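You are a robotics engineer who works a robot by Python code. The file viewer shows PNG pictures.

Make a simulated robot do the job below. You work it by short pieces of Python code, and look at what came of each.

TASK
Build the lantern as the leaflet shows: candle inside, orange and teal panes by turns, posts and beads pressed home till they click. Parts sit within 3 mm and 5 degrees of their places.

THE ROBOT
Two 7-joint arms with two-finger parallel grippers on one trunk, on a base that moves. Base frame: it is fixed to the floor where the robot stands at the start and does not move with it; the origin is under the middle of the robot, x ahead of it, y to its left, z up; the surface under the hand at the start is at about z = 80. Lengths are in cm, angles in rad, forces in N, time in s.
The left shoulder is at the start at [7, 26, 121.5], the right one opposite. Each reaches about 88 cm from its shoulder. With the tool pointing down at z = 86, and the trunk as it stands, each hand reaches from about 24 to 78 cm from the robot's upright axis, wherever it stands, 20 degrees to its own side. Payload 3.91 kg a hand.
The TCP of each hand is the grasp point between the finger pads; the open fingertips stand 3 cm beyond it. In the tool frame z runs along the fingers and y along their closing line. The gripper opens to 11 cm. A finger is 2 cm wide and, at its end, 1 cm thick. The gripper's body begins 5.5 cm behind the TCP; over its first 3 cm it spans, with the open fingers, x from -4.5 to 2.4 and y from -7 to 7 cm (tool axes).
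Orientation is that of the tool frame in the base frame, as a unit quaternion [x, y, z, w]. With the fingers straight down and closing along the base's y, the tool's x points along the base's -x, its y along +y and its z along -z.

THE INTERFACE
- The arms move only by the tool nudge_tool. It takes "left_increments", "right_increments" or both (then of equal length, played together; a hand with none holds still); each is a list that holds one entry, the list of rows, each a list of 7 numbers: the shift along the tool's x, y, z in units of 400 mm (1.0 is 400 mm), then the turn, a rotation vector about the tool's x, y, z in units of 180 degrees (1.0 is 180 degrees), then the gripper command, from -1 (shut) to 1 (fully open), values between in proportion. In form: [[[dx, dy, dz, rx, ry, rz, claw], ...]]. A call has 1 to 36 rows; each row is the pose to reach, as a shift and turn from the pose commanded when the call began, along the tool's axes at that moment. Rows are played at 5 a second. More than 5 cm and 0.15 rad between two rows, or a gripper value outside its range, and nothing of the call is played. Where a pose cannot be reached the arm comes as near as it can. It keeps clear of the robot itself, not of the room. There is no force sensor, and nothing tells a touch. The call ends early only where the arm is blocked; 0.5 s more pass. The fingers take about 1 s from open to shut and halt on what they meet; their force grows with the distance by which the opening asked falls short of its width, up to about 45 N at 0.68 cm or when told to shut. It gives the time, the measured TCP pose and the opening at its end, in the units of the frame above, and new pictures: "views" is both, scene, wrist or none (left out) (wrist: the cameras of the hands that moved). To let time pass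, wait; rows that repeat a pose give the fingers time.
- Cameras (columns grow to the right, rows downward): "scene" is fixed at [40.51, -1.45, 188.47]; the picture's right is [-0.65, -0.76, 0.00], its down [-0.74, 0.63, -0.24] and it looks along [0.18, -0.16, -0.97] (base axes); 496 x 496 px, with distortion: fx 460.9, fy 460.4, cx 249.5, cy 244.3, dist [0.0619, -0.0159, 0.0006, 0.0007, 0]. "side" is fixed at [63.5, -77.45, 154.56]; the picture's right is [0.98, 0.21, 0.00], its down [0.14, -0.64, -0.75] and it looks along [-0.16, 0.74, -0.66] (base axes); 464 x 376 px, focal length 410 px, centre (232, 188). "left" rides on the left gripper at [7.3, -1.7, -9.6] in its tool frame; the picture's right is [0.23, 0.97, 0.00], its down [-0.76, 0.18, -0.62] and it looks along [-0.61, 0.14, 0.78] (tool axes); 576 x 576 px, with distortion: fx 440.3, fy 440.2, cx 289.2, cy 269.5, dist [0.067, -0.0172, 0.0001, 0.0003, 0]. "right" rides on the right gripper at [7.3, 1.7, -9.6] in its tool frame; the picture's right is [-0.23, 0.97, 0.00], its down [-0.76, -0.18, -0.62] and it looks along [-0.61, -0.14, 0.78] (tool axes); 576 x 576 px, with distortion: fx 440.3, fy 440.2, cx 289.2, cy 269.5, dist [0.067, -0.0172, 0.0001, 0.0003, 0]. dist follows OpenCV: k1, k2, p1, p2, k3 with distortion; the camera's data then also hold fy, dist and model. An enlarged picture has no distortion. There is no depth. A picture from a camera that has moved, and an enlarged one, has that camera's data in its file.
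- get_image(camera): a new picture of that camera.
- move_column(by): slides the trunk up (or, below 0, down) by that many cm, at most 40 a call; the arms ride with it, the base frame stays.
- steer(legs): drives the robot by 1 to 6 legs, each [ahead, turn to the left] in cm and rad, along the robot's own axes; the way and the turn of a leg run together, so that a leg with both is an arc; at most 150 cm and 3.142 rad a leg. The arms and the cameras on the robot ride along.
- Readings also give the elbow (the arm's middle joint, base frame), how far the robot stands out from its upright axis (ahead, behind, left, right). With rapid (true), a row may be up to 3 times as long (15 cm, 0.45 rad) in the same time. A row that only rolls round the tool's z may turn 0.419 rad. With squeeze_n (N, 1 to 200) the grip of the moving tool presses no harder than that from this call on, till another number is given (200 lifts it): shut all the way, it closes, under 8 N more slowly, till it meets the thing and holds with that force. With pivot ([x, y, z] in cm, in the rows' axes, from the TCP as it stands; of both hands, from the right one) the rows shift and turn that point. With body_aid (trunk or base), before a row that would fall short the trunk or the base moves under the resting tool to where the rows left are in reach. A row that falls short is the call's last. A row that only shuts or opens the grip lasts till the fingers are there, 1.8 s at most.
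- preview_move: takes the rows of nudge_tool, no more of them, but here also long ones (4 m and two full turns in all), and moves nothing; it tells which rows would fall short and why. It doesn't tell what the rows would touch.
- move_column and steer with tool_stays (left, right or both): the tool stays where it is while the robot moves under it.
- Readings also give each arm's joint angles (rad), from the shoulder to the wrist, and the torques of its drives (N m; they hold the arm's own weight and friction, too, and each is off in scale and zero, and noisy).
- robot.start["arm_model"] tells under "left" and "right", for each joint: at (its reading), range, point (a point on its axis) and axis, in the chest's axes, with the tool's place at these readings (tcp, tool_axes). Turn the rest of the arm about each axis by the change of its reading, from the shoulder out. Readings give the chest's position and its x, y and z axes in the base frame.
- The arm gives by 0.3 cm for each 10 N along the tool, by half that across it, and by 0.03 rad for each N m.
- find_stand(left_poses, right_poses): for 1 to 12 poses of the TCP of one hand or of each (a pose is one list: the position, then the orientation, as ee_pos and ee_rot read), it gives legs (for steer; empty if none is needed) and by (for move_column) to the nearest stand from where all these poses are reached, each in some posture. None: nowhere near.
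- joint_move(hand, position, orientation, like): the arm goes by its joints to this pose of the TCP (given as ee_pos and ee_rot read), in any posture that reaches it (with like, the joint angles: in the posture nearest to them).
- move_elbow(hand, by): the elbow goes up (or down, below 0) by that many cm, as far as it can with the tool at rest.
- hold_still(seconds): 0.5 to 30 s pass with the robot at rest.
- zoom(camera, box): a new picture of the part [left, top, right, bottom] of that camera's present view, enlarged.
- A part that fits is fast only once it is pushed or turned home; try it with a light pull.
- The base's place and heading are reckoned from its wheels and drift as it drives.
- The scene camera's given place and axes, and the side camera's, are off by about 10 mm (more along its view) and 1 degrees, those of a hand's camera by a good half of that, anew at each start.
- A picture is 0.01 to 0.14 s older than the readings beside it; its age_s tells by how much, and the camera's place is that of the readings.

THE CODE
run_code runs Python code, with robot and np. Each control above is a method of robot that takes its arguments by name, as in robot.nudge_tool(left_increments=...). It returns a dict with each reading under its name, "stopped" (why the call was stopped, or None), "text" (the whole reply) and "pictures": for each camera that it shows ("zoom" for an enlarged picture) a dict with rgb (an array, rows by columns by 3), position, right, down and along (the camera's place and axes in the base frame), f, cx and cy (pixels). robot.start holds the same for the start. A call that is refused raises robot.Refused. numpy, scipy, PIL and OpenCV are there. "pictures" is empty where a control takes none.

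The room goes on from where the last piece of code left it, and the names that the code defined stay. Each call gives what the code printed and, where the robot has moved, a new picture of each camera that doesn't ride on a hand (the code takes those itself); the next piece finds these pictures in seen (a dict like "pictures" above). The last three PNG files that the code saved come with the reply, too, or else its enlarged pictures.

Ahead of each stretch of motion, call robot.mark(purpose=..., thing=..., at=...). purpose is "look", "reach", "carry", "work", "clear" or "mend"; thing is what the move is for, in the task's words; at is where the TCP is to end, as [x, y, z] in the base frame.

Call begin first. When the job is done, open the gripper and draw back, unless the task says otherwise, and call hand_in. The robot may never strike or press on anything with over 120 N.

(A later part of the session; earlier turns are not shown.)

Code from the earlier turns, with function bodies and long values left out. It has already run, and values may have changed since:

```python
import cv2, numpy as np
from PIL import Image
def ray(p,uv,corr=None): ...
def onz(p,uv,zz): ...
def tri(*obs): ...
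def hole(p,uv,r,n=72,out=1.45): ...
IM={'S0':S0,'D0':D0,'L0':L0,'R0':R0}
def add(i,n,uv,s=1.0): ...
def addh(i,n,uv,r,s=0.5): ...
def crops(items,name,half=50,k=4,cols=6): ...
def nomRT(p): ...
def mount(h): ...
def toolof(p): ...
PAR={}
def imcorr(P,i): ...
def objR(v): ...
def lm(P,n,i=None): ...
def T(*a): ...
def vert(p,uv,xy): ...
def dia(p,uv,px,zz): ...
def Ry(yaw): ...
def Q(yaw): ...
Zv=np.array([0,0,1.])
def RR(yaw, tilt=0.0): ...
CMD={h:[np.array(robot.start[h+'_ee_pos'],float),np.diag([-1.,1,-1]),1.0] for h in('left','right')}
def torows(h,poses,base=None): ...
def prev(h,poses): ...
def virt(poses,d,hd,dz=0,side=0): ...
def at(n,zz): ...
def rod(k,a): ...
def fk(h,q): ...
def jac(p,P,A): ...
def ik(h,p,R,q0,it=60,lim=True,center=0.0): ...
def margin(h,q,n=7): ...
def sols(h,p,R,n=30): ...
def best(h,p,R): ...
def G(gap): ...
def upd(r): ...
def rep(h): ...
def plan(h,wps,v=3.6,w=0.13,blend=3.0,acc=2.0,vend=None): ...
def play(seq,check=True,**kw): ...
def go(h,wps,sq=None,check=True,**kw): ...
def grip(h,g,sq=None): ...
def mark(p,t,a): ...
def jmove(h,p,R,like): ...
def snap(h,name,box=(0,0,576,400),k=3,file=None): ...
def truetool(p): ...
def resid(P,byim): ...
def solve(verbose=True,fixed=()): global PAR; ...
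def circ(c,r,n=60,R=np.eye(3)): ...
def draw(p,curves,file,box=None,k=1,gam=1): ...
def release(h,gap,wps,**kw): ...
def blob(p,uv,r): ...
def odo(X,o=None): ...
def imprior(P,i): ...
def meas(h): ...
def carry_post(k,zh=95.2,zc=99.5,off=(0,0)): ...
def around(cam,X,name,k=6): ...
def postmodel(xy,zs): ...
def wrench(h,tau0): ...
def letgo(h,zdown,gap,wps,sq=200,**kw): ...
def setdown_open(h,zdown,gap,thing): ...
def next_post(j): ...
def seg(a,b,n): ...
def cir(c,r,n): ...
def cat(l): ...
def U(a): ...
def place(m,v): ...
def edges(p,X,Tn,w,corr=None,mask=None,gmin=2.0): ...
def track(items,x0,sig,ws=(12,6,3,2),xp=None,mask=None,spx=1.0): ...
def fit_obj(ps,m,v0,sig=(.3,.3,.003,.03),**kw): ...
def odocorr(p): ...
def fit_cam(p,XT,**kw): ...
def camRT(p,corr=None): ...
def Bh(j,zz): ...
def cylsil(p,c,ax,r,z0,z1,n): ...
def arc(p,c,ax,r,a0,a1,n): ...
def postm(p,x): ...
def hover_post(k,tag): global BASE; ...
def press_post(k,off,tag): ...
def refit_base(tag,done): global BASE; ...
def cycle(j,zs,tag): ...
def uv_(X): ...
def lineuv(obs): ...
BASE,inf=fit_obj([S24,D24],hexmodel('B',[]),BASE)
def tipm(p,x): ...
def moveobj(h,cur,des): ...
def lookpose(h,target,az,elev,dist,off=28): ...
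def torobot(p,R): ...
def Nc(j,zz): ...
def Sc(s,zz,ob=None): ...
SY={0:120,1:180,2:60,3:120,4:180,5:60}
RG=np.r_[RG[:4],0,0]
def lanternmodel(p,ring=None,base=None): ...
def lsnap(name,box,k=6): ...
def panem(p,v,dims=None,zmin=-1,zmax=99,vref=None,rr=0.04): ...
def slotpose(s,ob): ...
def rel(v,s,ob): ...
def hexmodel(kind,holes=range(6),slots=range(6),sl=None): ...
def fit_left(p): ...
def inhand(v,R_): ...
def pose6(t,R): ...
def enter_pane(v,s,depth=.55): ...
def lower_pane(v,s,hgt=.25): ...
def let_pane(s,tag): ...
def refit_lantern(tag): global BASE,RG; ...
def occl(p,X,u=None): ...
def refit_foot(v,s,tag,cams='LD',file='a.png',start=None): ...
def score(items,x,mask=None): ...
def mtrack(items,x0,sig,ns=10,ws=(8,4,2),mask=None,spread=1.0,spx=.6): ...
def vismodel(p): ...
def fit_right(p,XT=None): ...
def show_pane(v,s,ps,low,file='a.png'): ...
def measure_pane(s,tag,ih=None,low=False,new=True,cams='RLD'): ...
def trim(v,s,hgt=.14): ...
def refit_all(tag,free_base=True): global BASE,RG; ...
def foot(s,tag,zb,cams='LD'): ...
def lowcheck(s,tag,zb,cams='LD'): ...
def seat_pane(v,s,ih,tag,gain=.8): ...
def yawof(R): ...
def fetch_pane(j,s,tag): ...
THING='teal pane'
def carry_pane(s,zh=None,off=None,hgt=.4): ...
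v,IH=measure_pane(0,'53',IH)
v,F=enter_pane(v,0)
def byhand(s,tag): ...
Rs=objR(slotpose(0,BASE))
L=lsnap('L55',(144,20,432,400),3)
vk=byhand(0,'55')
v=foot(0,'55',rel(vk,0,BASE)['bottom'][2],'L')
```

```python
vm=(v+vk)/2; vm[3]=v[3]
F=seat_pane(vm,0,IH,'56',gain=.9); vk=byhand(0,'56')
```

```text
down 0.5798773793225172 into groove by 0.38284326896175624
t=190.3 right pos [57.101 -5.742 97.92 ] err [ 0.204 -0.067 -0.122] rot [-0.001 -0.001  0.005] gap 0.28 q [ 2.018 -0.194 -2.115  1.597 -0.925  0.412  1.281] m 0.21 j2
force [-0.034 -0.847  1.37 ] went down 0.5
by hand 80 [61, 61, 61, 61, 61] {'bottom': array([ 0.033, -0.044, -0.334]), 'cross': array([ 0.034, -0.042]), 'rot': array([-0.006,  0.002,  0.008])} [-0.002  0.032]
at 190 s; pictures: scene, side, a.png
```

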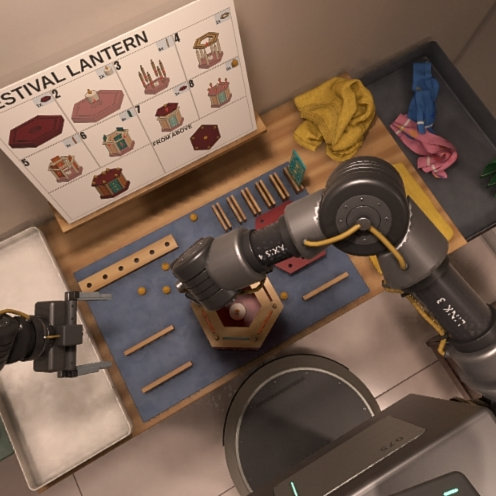

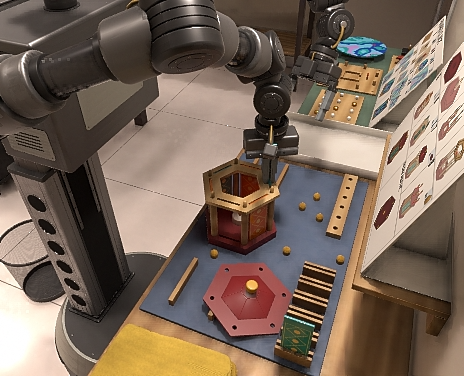

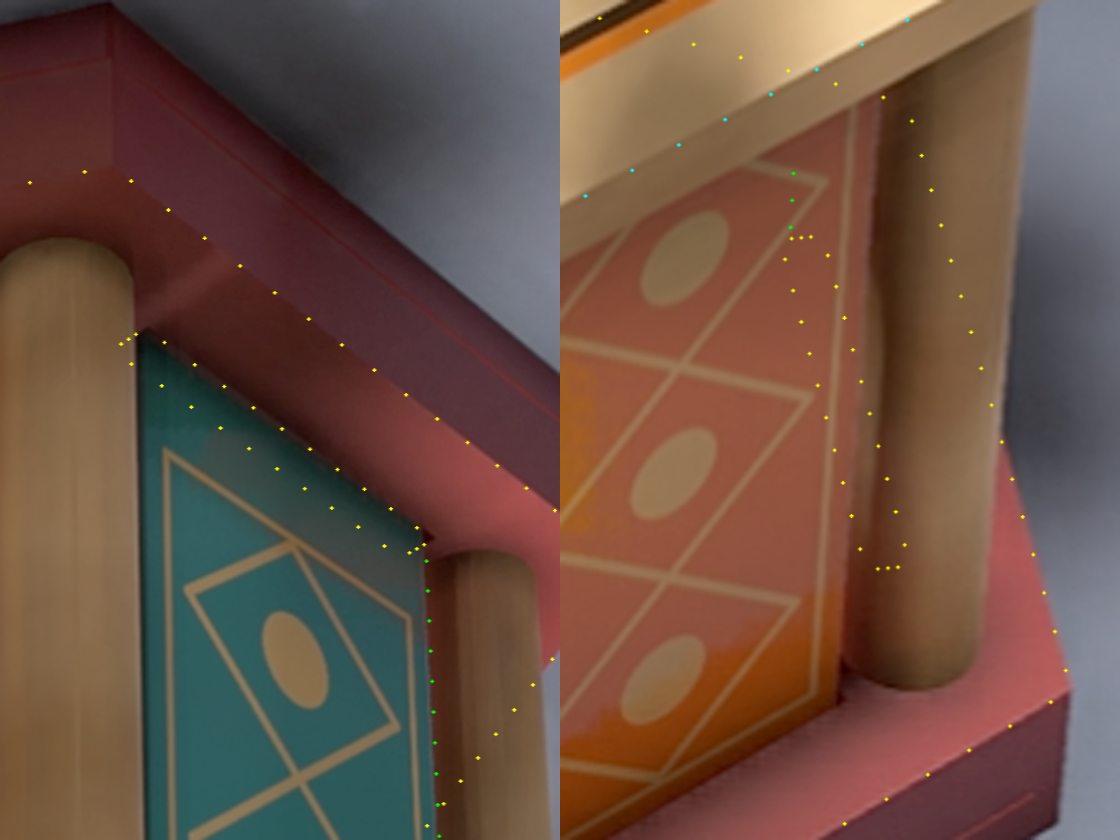

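```python
let_pane(0,'57')
```

```text
t=191.1 right pos [57.051 -5.782 97.93 ] err [ 0.154 -0.108 -0.112] rot [-0.001 -0.001  0.005] gap 2.17 q [ 2.018 -0.192 -2.115  1.599 -0.925  0.41   1.283] m 0.21 j2
at 191 s; pictures: scene, side, a.png
```

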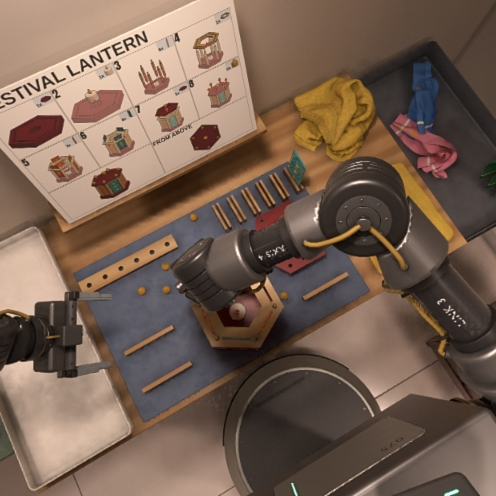

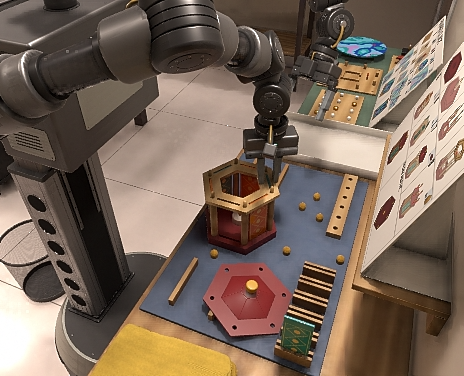

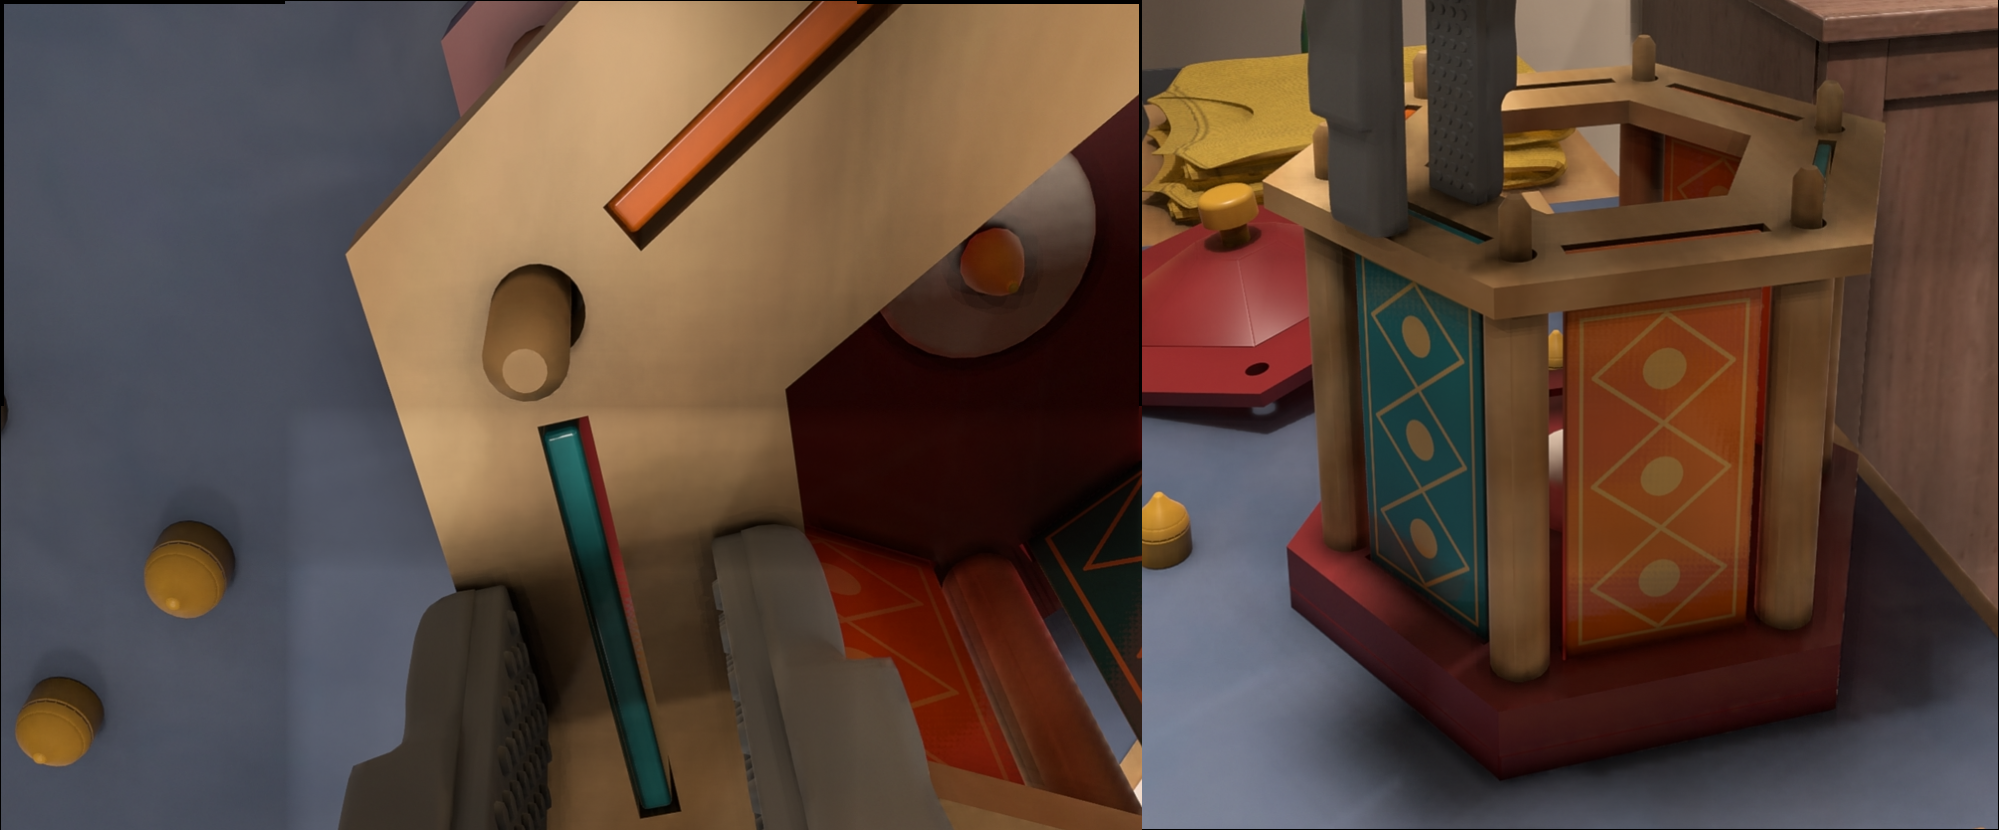

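```python
print(THING, SY)
v,IH=fetch_pane(5,4,'58')
```

```text
teal pane {0: 120, 1: 180, 2: 60, 3: 120, 4: 180, 5: 60}
t=196.0 right pos [ 66.856 -39.301  96.09 ] err [ 0.223 -0.002 -0.19 ] rot [-0.001  0.006  0.002] gap 2.18 q [ 1.836  0.326 -2.194  1.169 -1.173  0.436  2.416] m 0.29 j5
ring [-0.052 -0.007 -0.001 -0.008] 199 208
base [-0.001  0.007  0.     0.   ] 108 134
pane top in tool [ 0.003 -0.109  2.232]
t=196.5 right pos [ 66.896 -39.26   96.11 ] err [ 0.262  0.038 -0.17 ] rot [-0.001  0.006  0.002] gap 0.29 q [ 1.836  0.325 -2.194  1.166 -1.173  0.438  2.416] m 0.29 j5
t=202.6 right pos [ 49.497 -14.055 110.43 ] err [ 0.296  0.049 -0.103] rot [0.005 0.004 0.   ] gap 0.28 q [ 2.361  0.099 -2.056  2.019 -0.866  0.541  0.363] m 0.49 j4
left inl 476 right 248 326 [224, 224, 224, 224, 224] tool-cmd [ 0.208  0.008 -0.146] [ 0.006  0.004 -0.001]
pane 212 247 [194, 193, 193, 193, 193] 
 ring {'bottom': array([ 0.   , -0.104,  0.308]), 'cross': array([ 0.001, -0.105]), 'rot': array([-0.005, -0.001,  0.001])} 
 base {'bottom': array([ 0.067, -0.103, 12.106]), 'cross': array([ 0.074, -0.167]), 'rot': array([-0.005, -0.001, -0.   ])}
 in hand [ 0.034  0.067 15.206] [-0.006 -0.003 -0.002]
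at 203 s; pictures: scene, side, a.png
```

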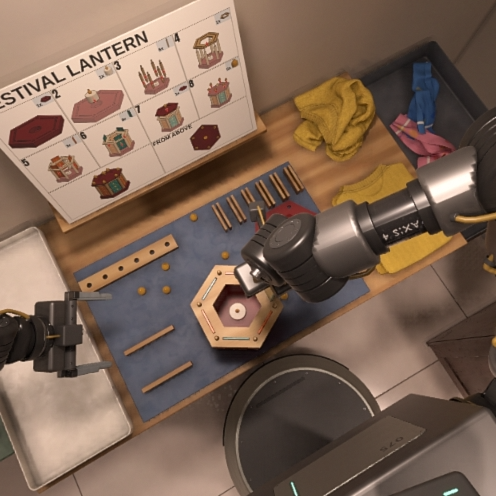

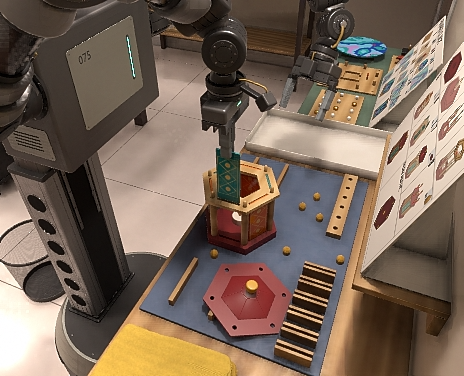

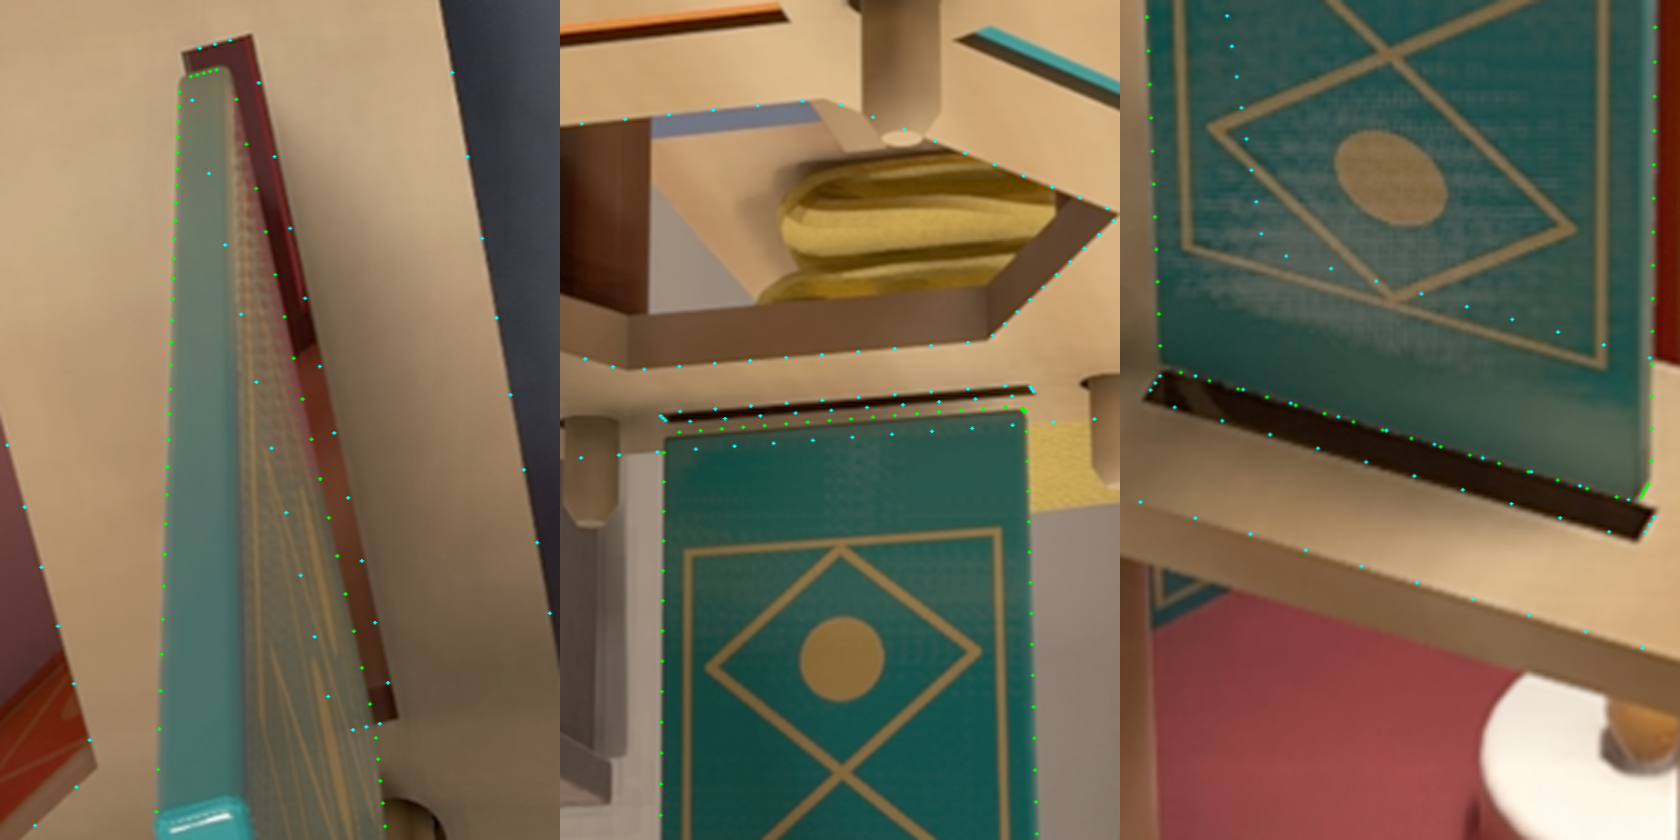

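```python
trim(v,4)
v,IH=measure_pane(4,'58i',IH)
```

```text
shift [-0.012 -0.02  -0.167]
t=203.2 right pos [ 49.287 -14.096 110.12 ] err [ 0.098  0.028 -0.246] rot [-0.002  0.003 -0.001] gap 0.28 q [ 2.363  0.091 -2.058  2.021 -0.873  0.541  0.365] m 0.49 j4
left inl 467 right 245 308 [222, 222, 222, 222, 222] tool-cmd [ 0.137  0.008 -0.168] [-0.003  0.001 -0.001]
pane 211 239 [160, 160, 160, 160, 159] 
 ring {'bottom': array([-0.01 ,  0.127,  0.09 ]), 'cross': array([-0.011,  0.128]), 'rot': array([0.007, 0.005, 0.   ])} 
 base {'bottom': array([ 0.057,  0.128, 11.888]), 'cross': array([0.002, 0.209]), 'rot': array([ 0.007,  0.005, -0.001])}
 in hand [ 0.037  0.048 15.236] [-0.004 -0.003 -0.002]
at 203 s; pictures: scene, side, a.png
```

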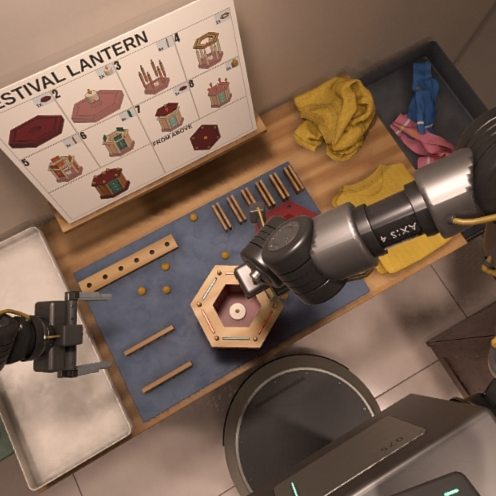

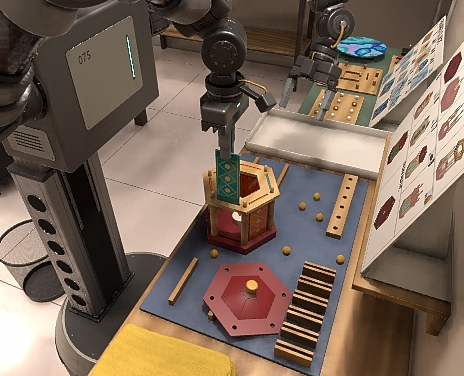

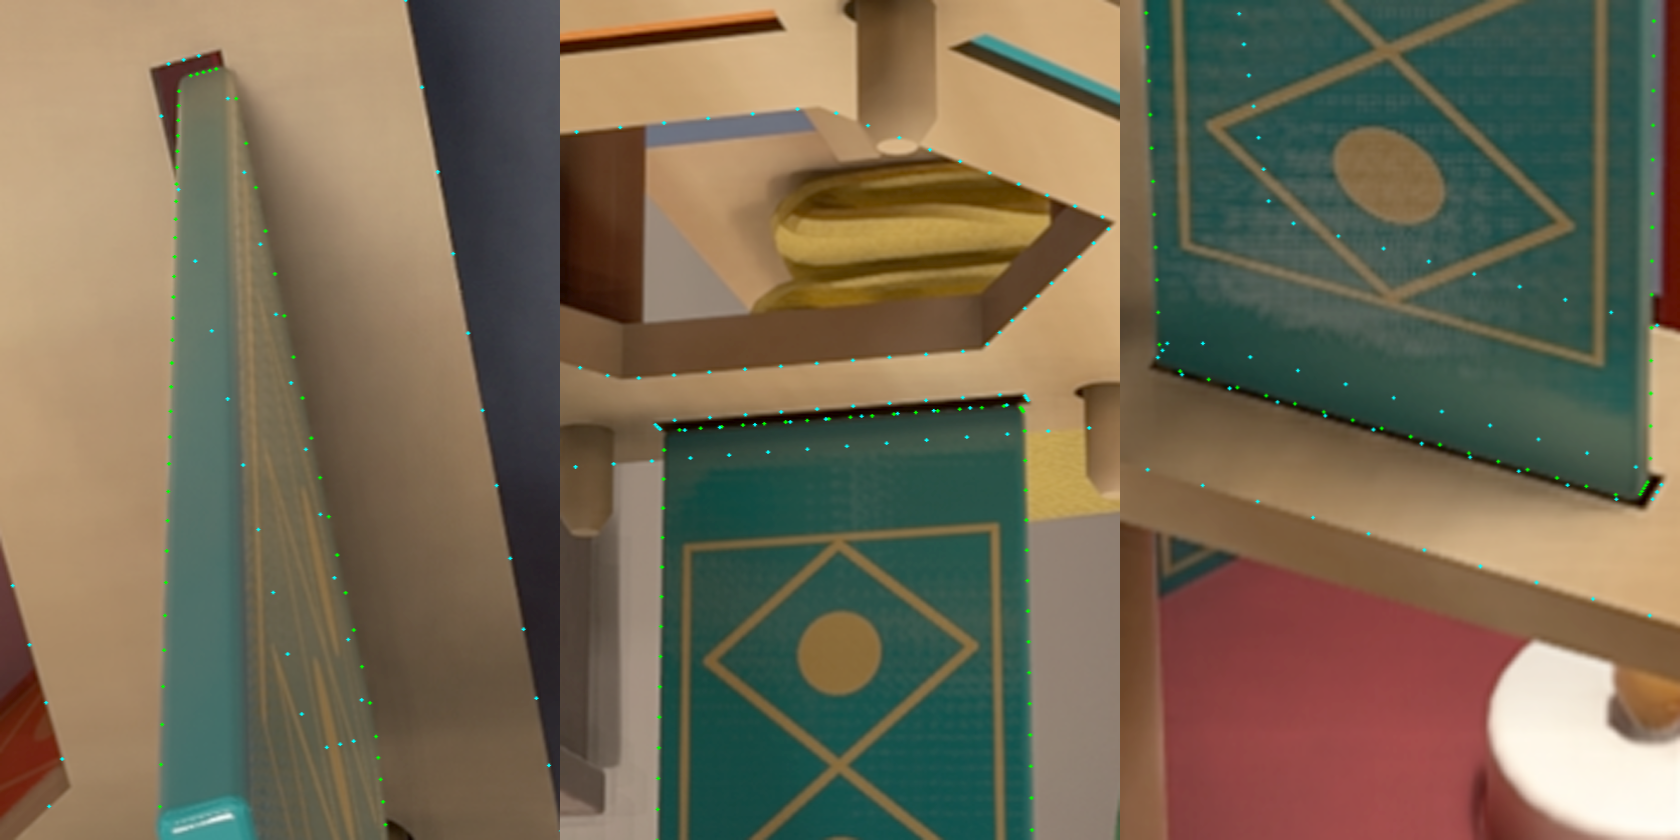

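```python
Rs=objR(slotpose(4,RG)); d=-Rs@np.array([0,.12,0])+[0,0,.03]
go('right',[(CMD['right'][0]+d,None,None)],v=.3)
v,IH=measure_pane(4,'58j',IH)
```

```text
t=203.8 right pos [ 49.396 -13.906 110.23 ] err [ 0.183  0.1   -0.166] rot [-0.002  0.003 -0.001] gap 0.28 q [ 2.363  0.087 -2.056  2.018 -0.873  0.543  0.367] m 0.49 j2
left inl 471 right 252 320 [224, 224, 224, 224, 224] tool-cmd [ 0.174  0.007 -0.133] [-0.003  0.003 -0.   ]
pane 223 254 [195, 195, 195, 195, 195] 
 ring {'bottom': array([-0.022,  0.   ,  0.133]), 'cross': array([-0.022,  0.001]), 'rot': array([0.007, 0.004, 0.   ])} 
 base {'bottom': array([ 0.045,  0.001, 11.931]), 'cross': array([-0.007,  0.089]), 'rot': array([ 0.007,  0.004, -0.001])}
 in hand [ 0.035  0.05  15.257] [-0.005 -0.002 -0.002]
at 204 s; pictures: scene, side, a.png
```

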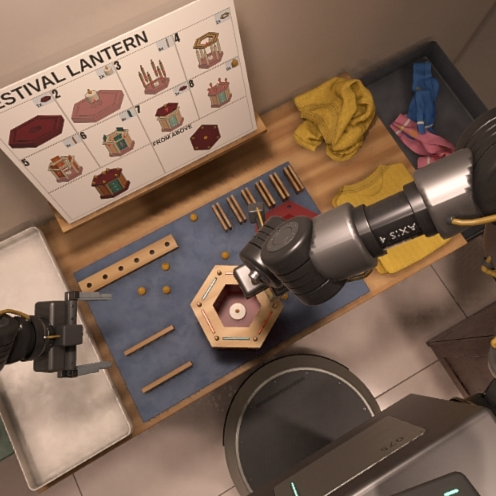

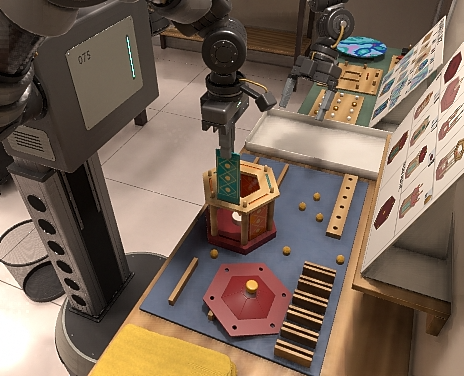

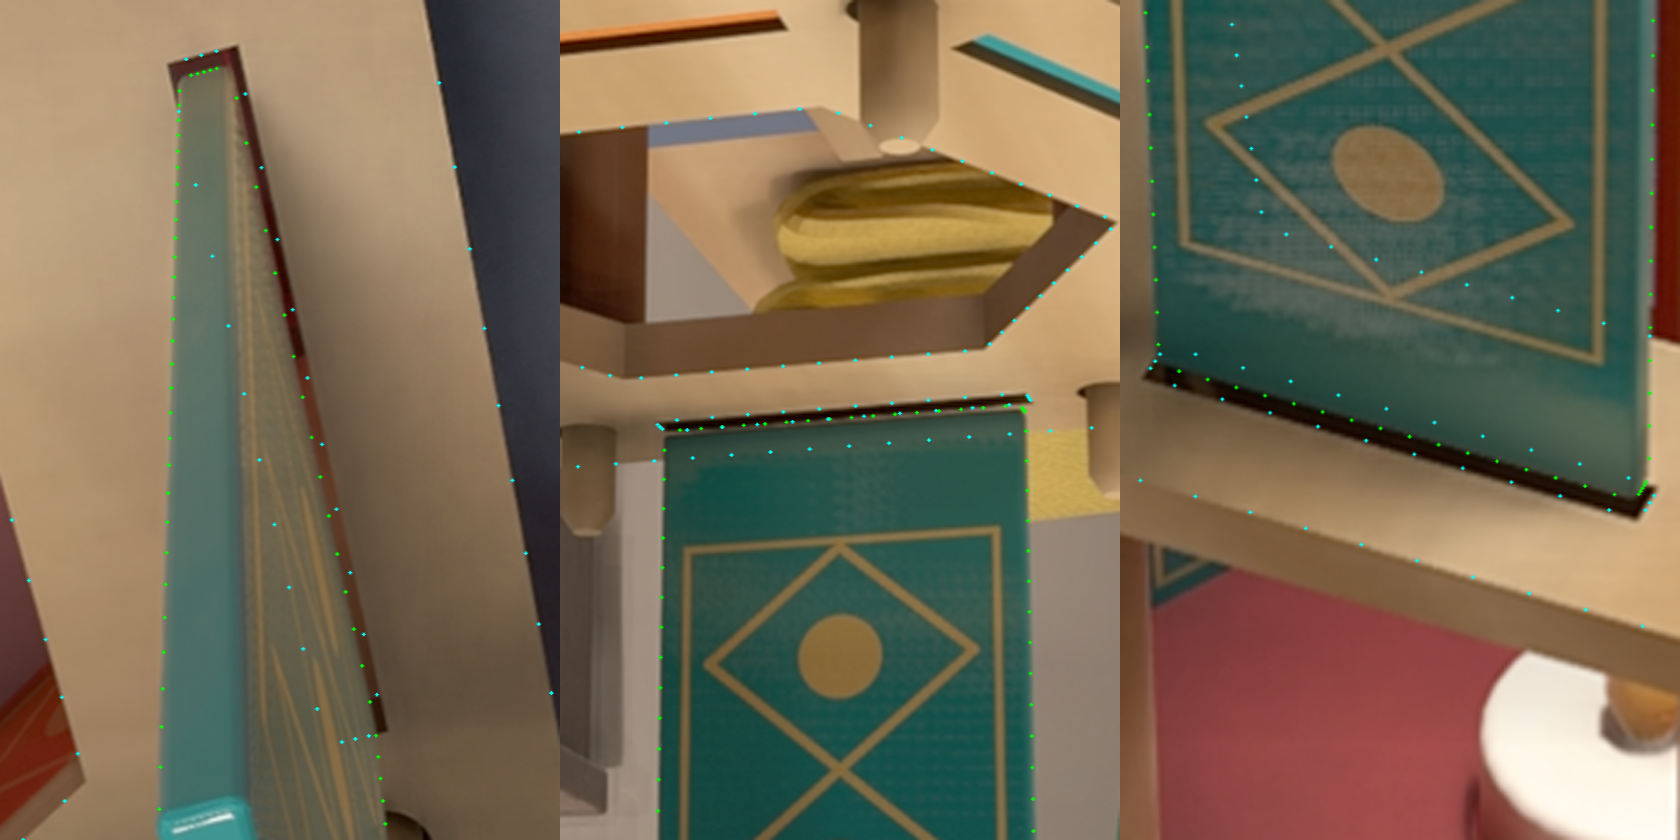

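```python
v,F=enter_pane(v,4); assert F[2]<8
lower_pane(v,4)
v=lowcheck(4,'58k',.2,cams='D')
vk=byhand(4,'58k')
```

```text
t=204.9 right pos [ 49.476 -13.955 109.63 ] err [ 0.284  0.046 -0.083] rot [-0.002  0.003 -0.001] gap 0.28 q [ 2.354  0.08  -2.072  2.023 -0.855  0.524  0.372] m 0.48 j2
force [0.502 0.741 0.004] went down 0.6000000000000085 of 0.6826857150091172
shift [  0.065  -0.129 -10.998]
t=207.2 right pos [ 49.467 -14.175  98.65 ] err [ 0.21  -0.044 -0.065] rot [ 0.005  0.001 -0.002] gap 0.28 q [ 2.126  0.028 -2.169  2.046 -0.815  0.25   0.384] m 0.40 j3
ring [ 0.033  0.038 -0.   ] base [-0.001 -0.007  0.   ] 724 796 ring-base [-0.026  0.056 -0.002]
pane 56 62 [46, 46, 46, 46, 46] 
 ring {'bottom': array([ -0.049,   0.002, -11.567]), 'cross': array([-0.046, -0.039]), 'rot': array([0.003, 0.   , 0.002])} 
 base {'bottom': array([-0.002, -0.048,  0.232]), 'cross': array([-0.002, -0.047]), 'rot': array([0.003, 0.   , 0.   ])}
by hand 162 [140, 140, 140, 140, 84] {'bottom': array([-0.   , -0.077,  0.323]), 'cross': array([-0.001, -0.079]), 'rot': array([-0.006,  0.   , -0.001])} [-0.043  0.039]
at 207 s; pictures: scene, side, a.png
```

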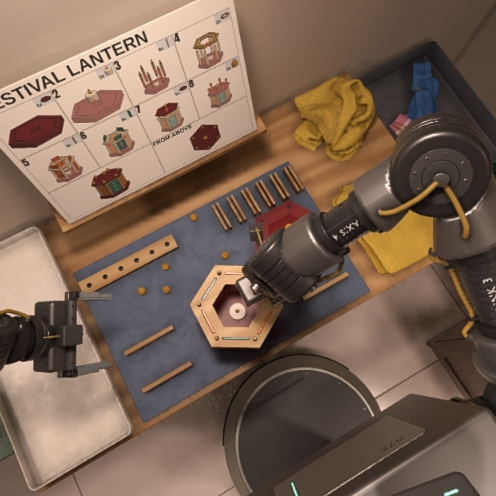

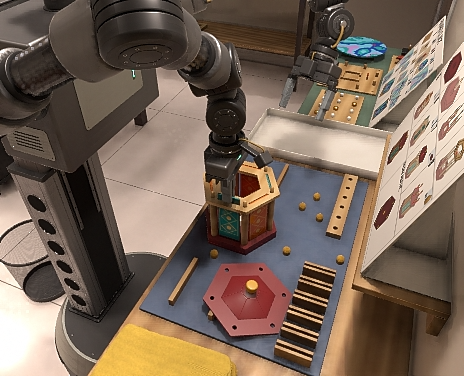

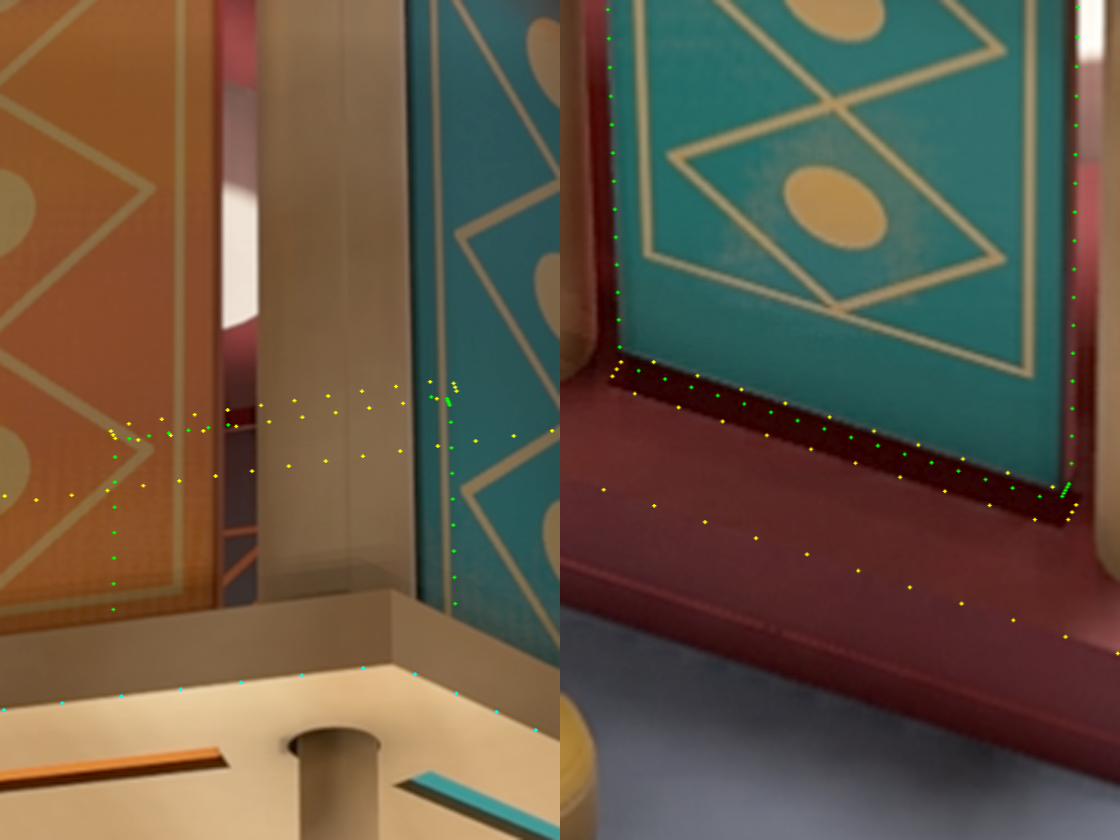

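```python
vv=(v+vk)/2; vv[3]=v[3]; vv[2]=vk[2]
F=seat_pane(vv,4,IH,'58m',gain=.9)
```

```text
down 0.732669315519451 into groove by 0.4092001809005473
t=208.3 right pos [ 49.167 -14.097  97.89 ] err [-0.079  0.09  -0.093] rot [ 0.003 -0.001 -0.002] gap 0.28 q [ 2.112  0.024 -2.176  2.049 -0.815  0.23   0.386] m 0.39 j3
force [ 1.804  0.879 -3.102] went down 0.7600000000000051
at 208 s; pictures: scene, side, a.png
```

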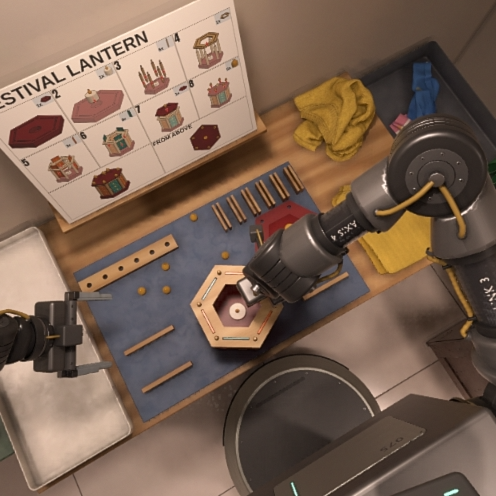

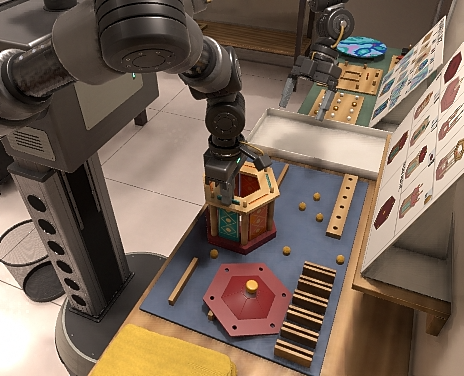

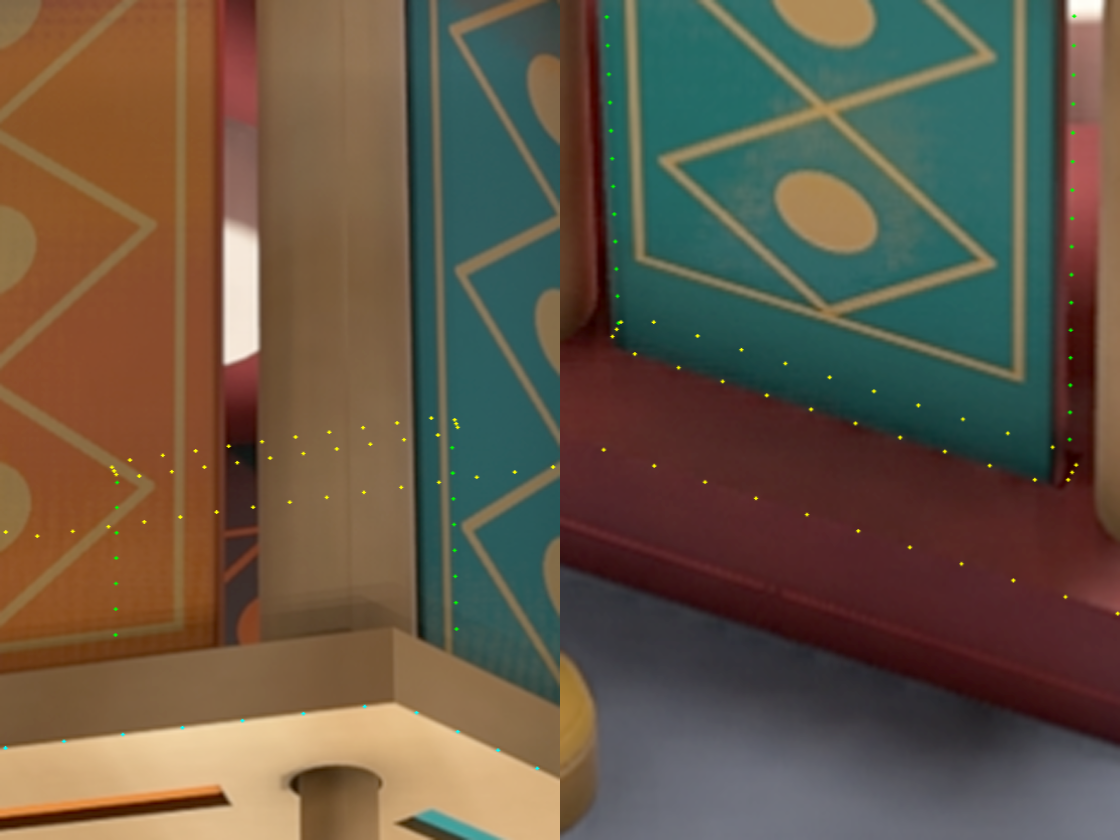

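```python
let_pane(4,'58n')
```

```text
t=208.9 right pos [ 49.177 -14.067  97.9  ] err [-0.069  0.12  -0.083] rot [ 0.003 -0.001 -0.   ] gap 2.18 q [ 2.112  0.023 -2.176  2.049 -0.815  0.232  0.386] m 0.39 j3
at 209 s; pictures: scene, side, a.png
```

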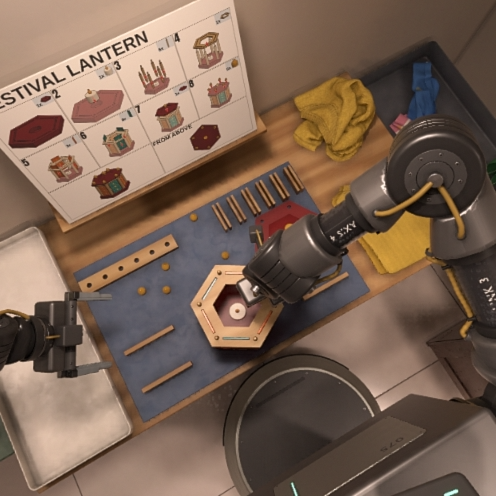

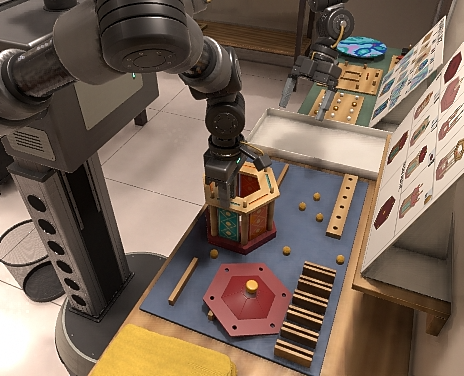

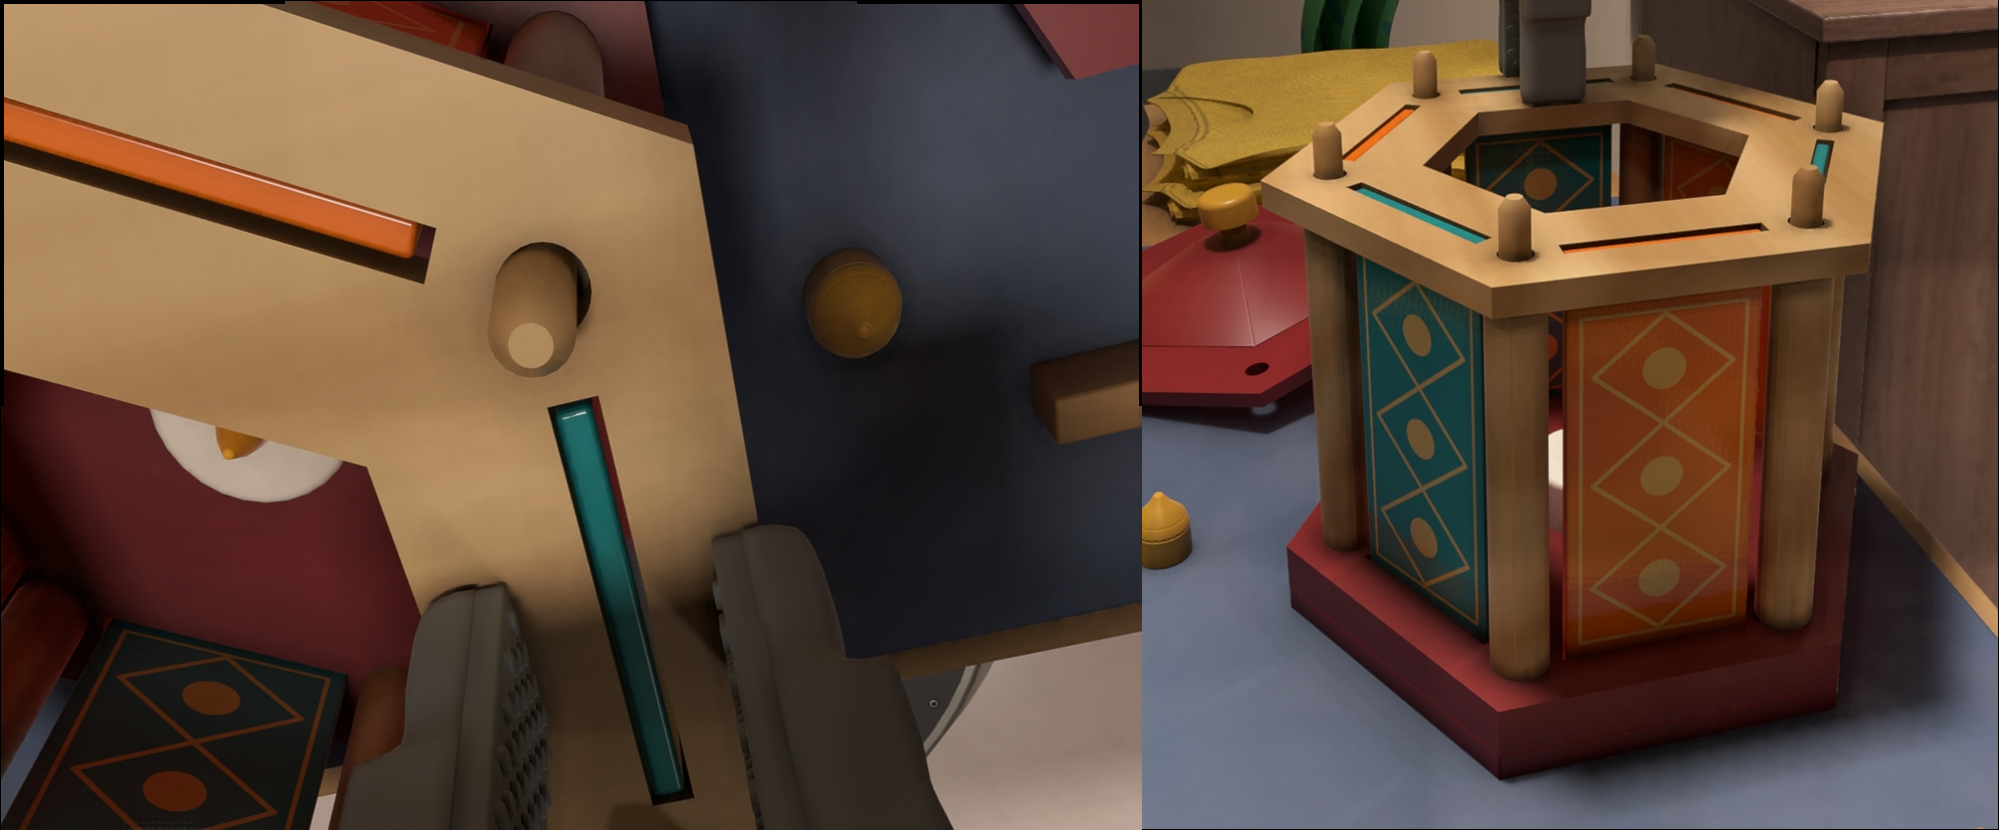

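```python
refit_all('58n') if 'D58n' in IM else None
print(PAR['F'])
Dd=snap('side','DF',(195,250,305,350),6); L=lsnap('LF',(330,150,450,290),6)
vF,inf=fit_obj([Dd],hexmodel('F'),PAR['F'],sig=(.1,.1,.05,.01,.01,.01),ws=(5,3,2)); print(vF,inf['inl'],inf['n'])
draw(Dd,[place(hexmodel('F'),vF)[0]],'a.png')
Image.fromarray(L['rgb'][::-1,::-1]).save('b.png')
```

```text
[ 56.645 -28.698  82.713   0.327   0.03    0.149]
[ 56.645 -28.705  82.718   0.328   0.031   0.149] 216 216
at 209 s; pictures: a.png, b.png
```

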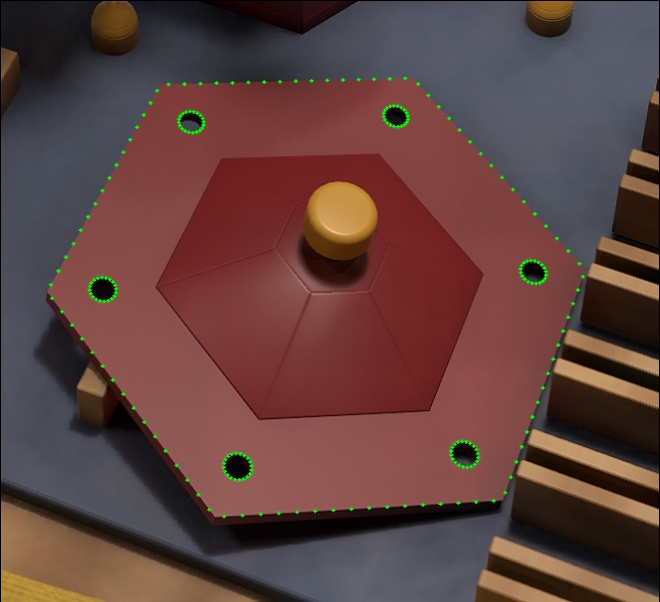

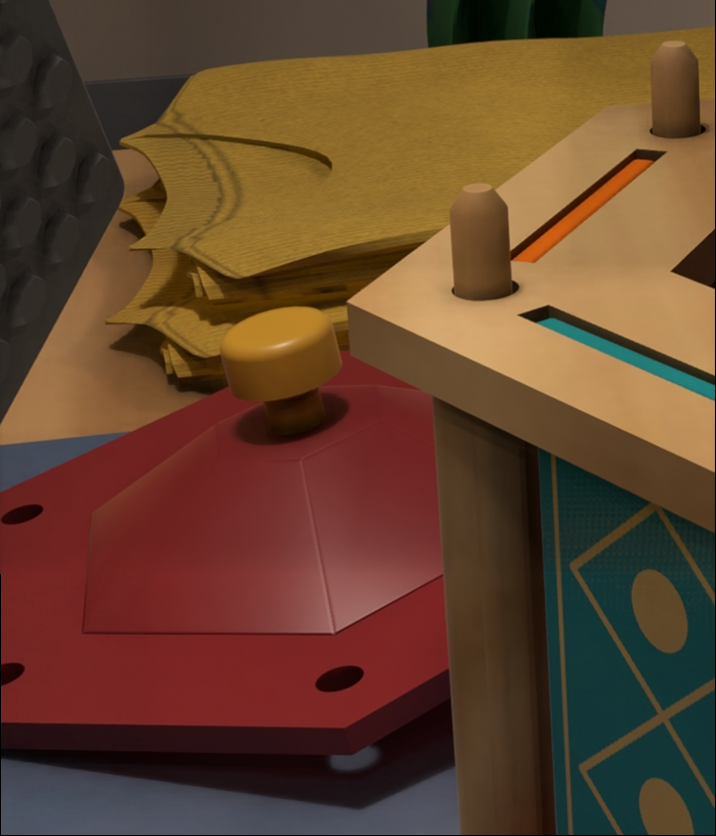

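```python
L0=lsnap('L59',(144,20,432,400),3); print(fit_left(L0)[0]['inl']); L['corr']=L0['corr']
RF=objR(vF); nF=RF[:,2]
def ringpts(h,r,n=40): return vF[:3]+h*nF+r*(np.cos(np.linspace(0,2*np.pi,n))[:,None]*RF[:,0]+np.sin(np.linspace(0,2*np.pi,n))[:,None]*RF[:,1])
def hexpts(h,r): return place(cat([seg(r*U(j*np.pi/3)+h*Zv,r*U((j+1)*np.pi/3)+h*Zv,10) for j in range(6)]),vF)[0]
cv=[ringpts(4.2,1.0),ringpts(3.0,1.2),hexpts(2.0,2.0),hexpts(0,5.8),place(hexmodel('F'),vF)[0],hexpts(-.5,9.49)]
a=draw(Dd,cv,None,(200,120,500,360),3); 
L2=dict(L); b=draw(L,cv,None,(300,200,716,600),2)[::-1,::-1]
Image.fromarray(np.hstack([a[:720],b[:720]])).save('a.png'); draw(L,cv,'b.png')
```

```text
403
at 209 s; pictures: a.png, b.png
```

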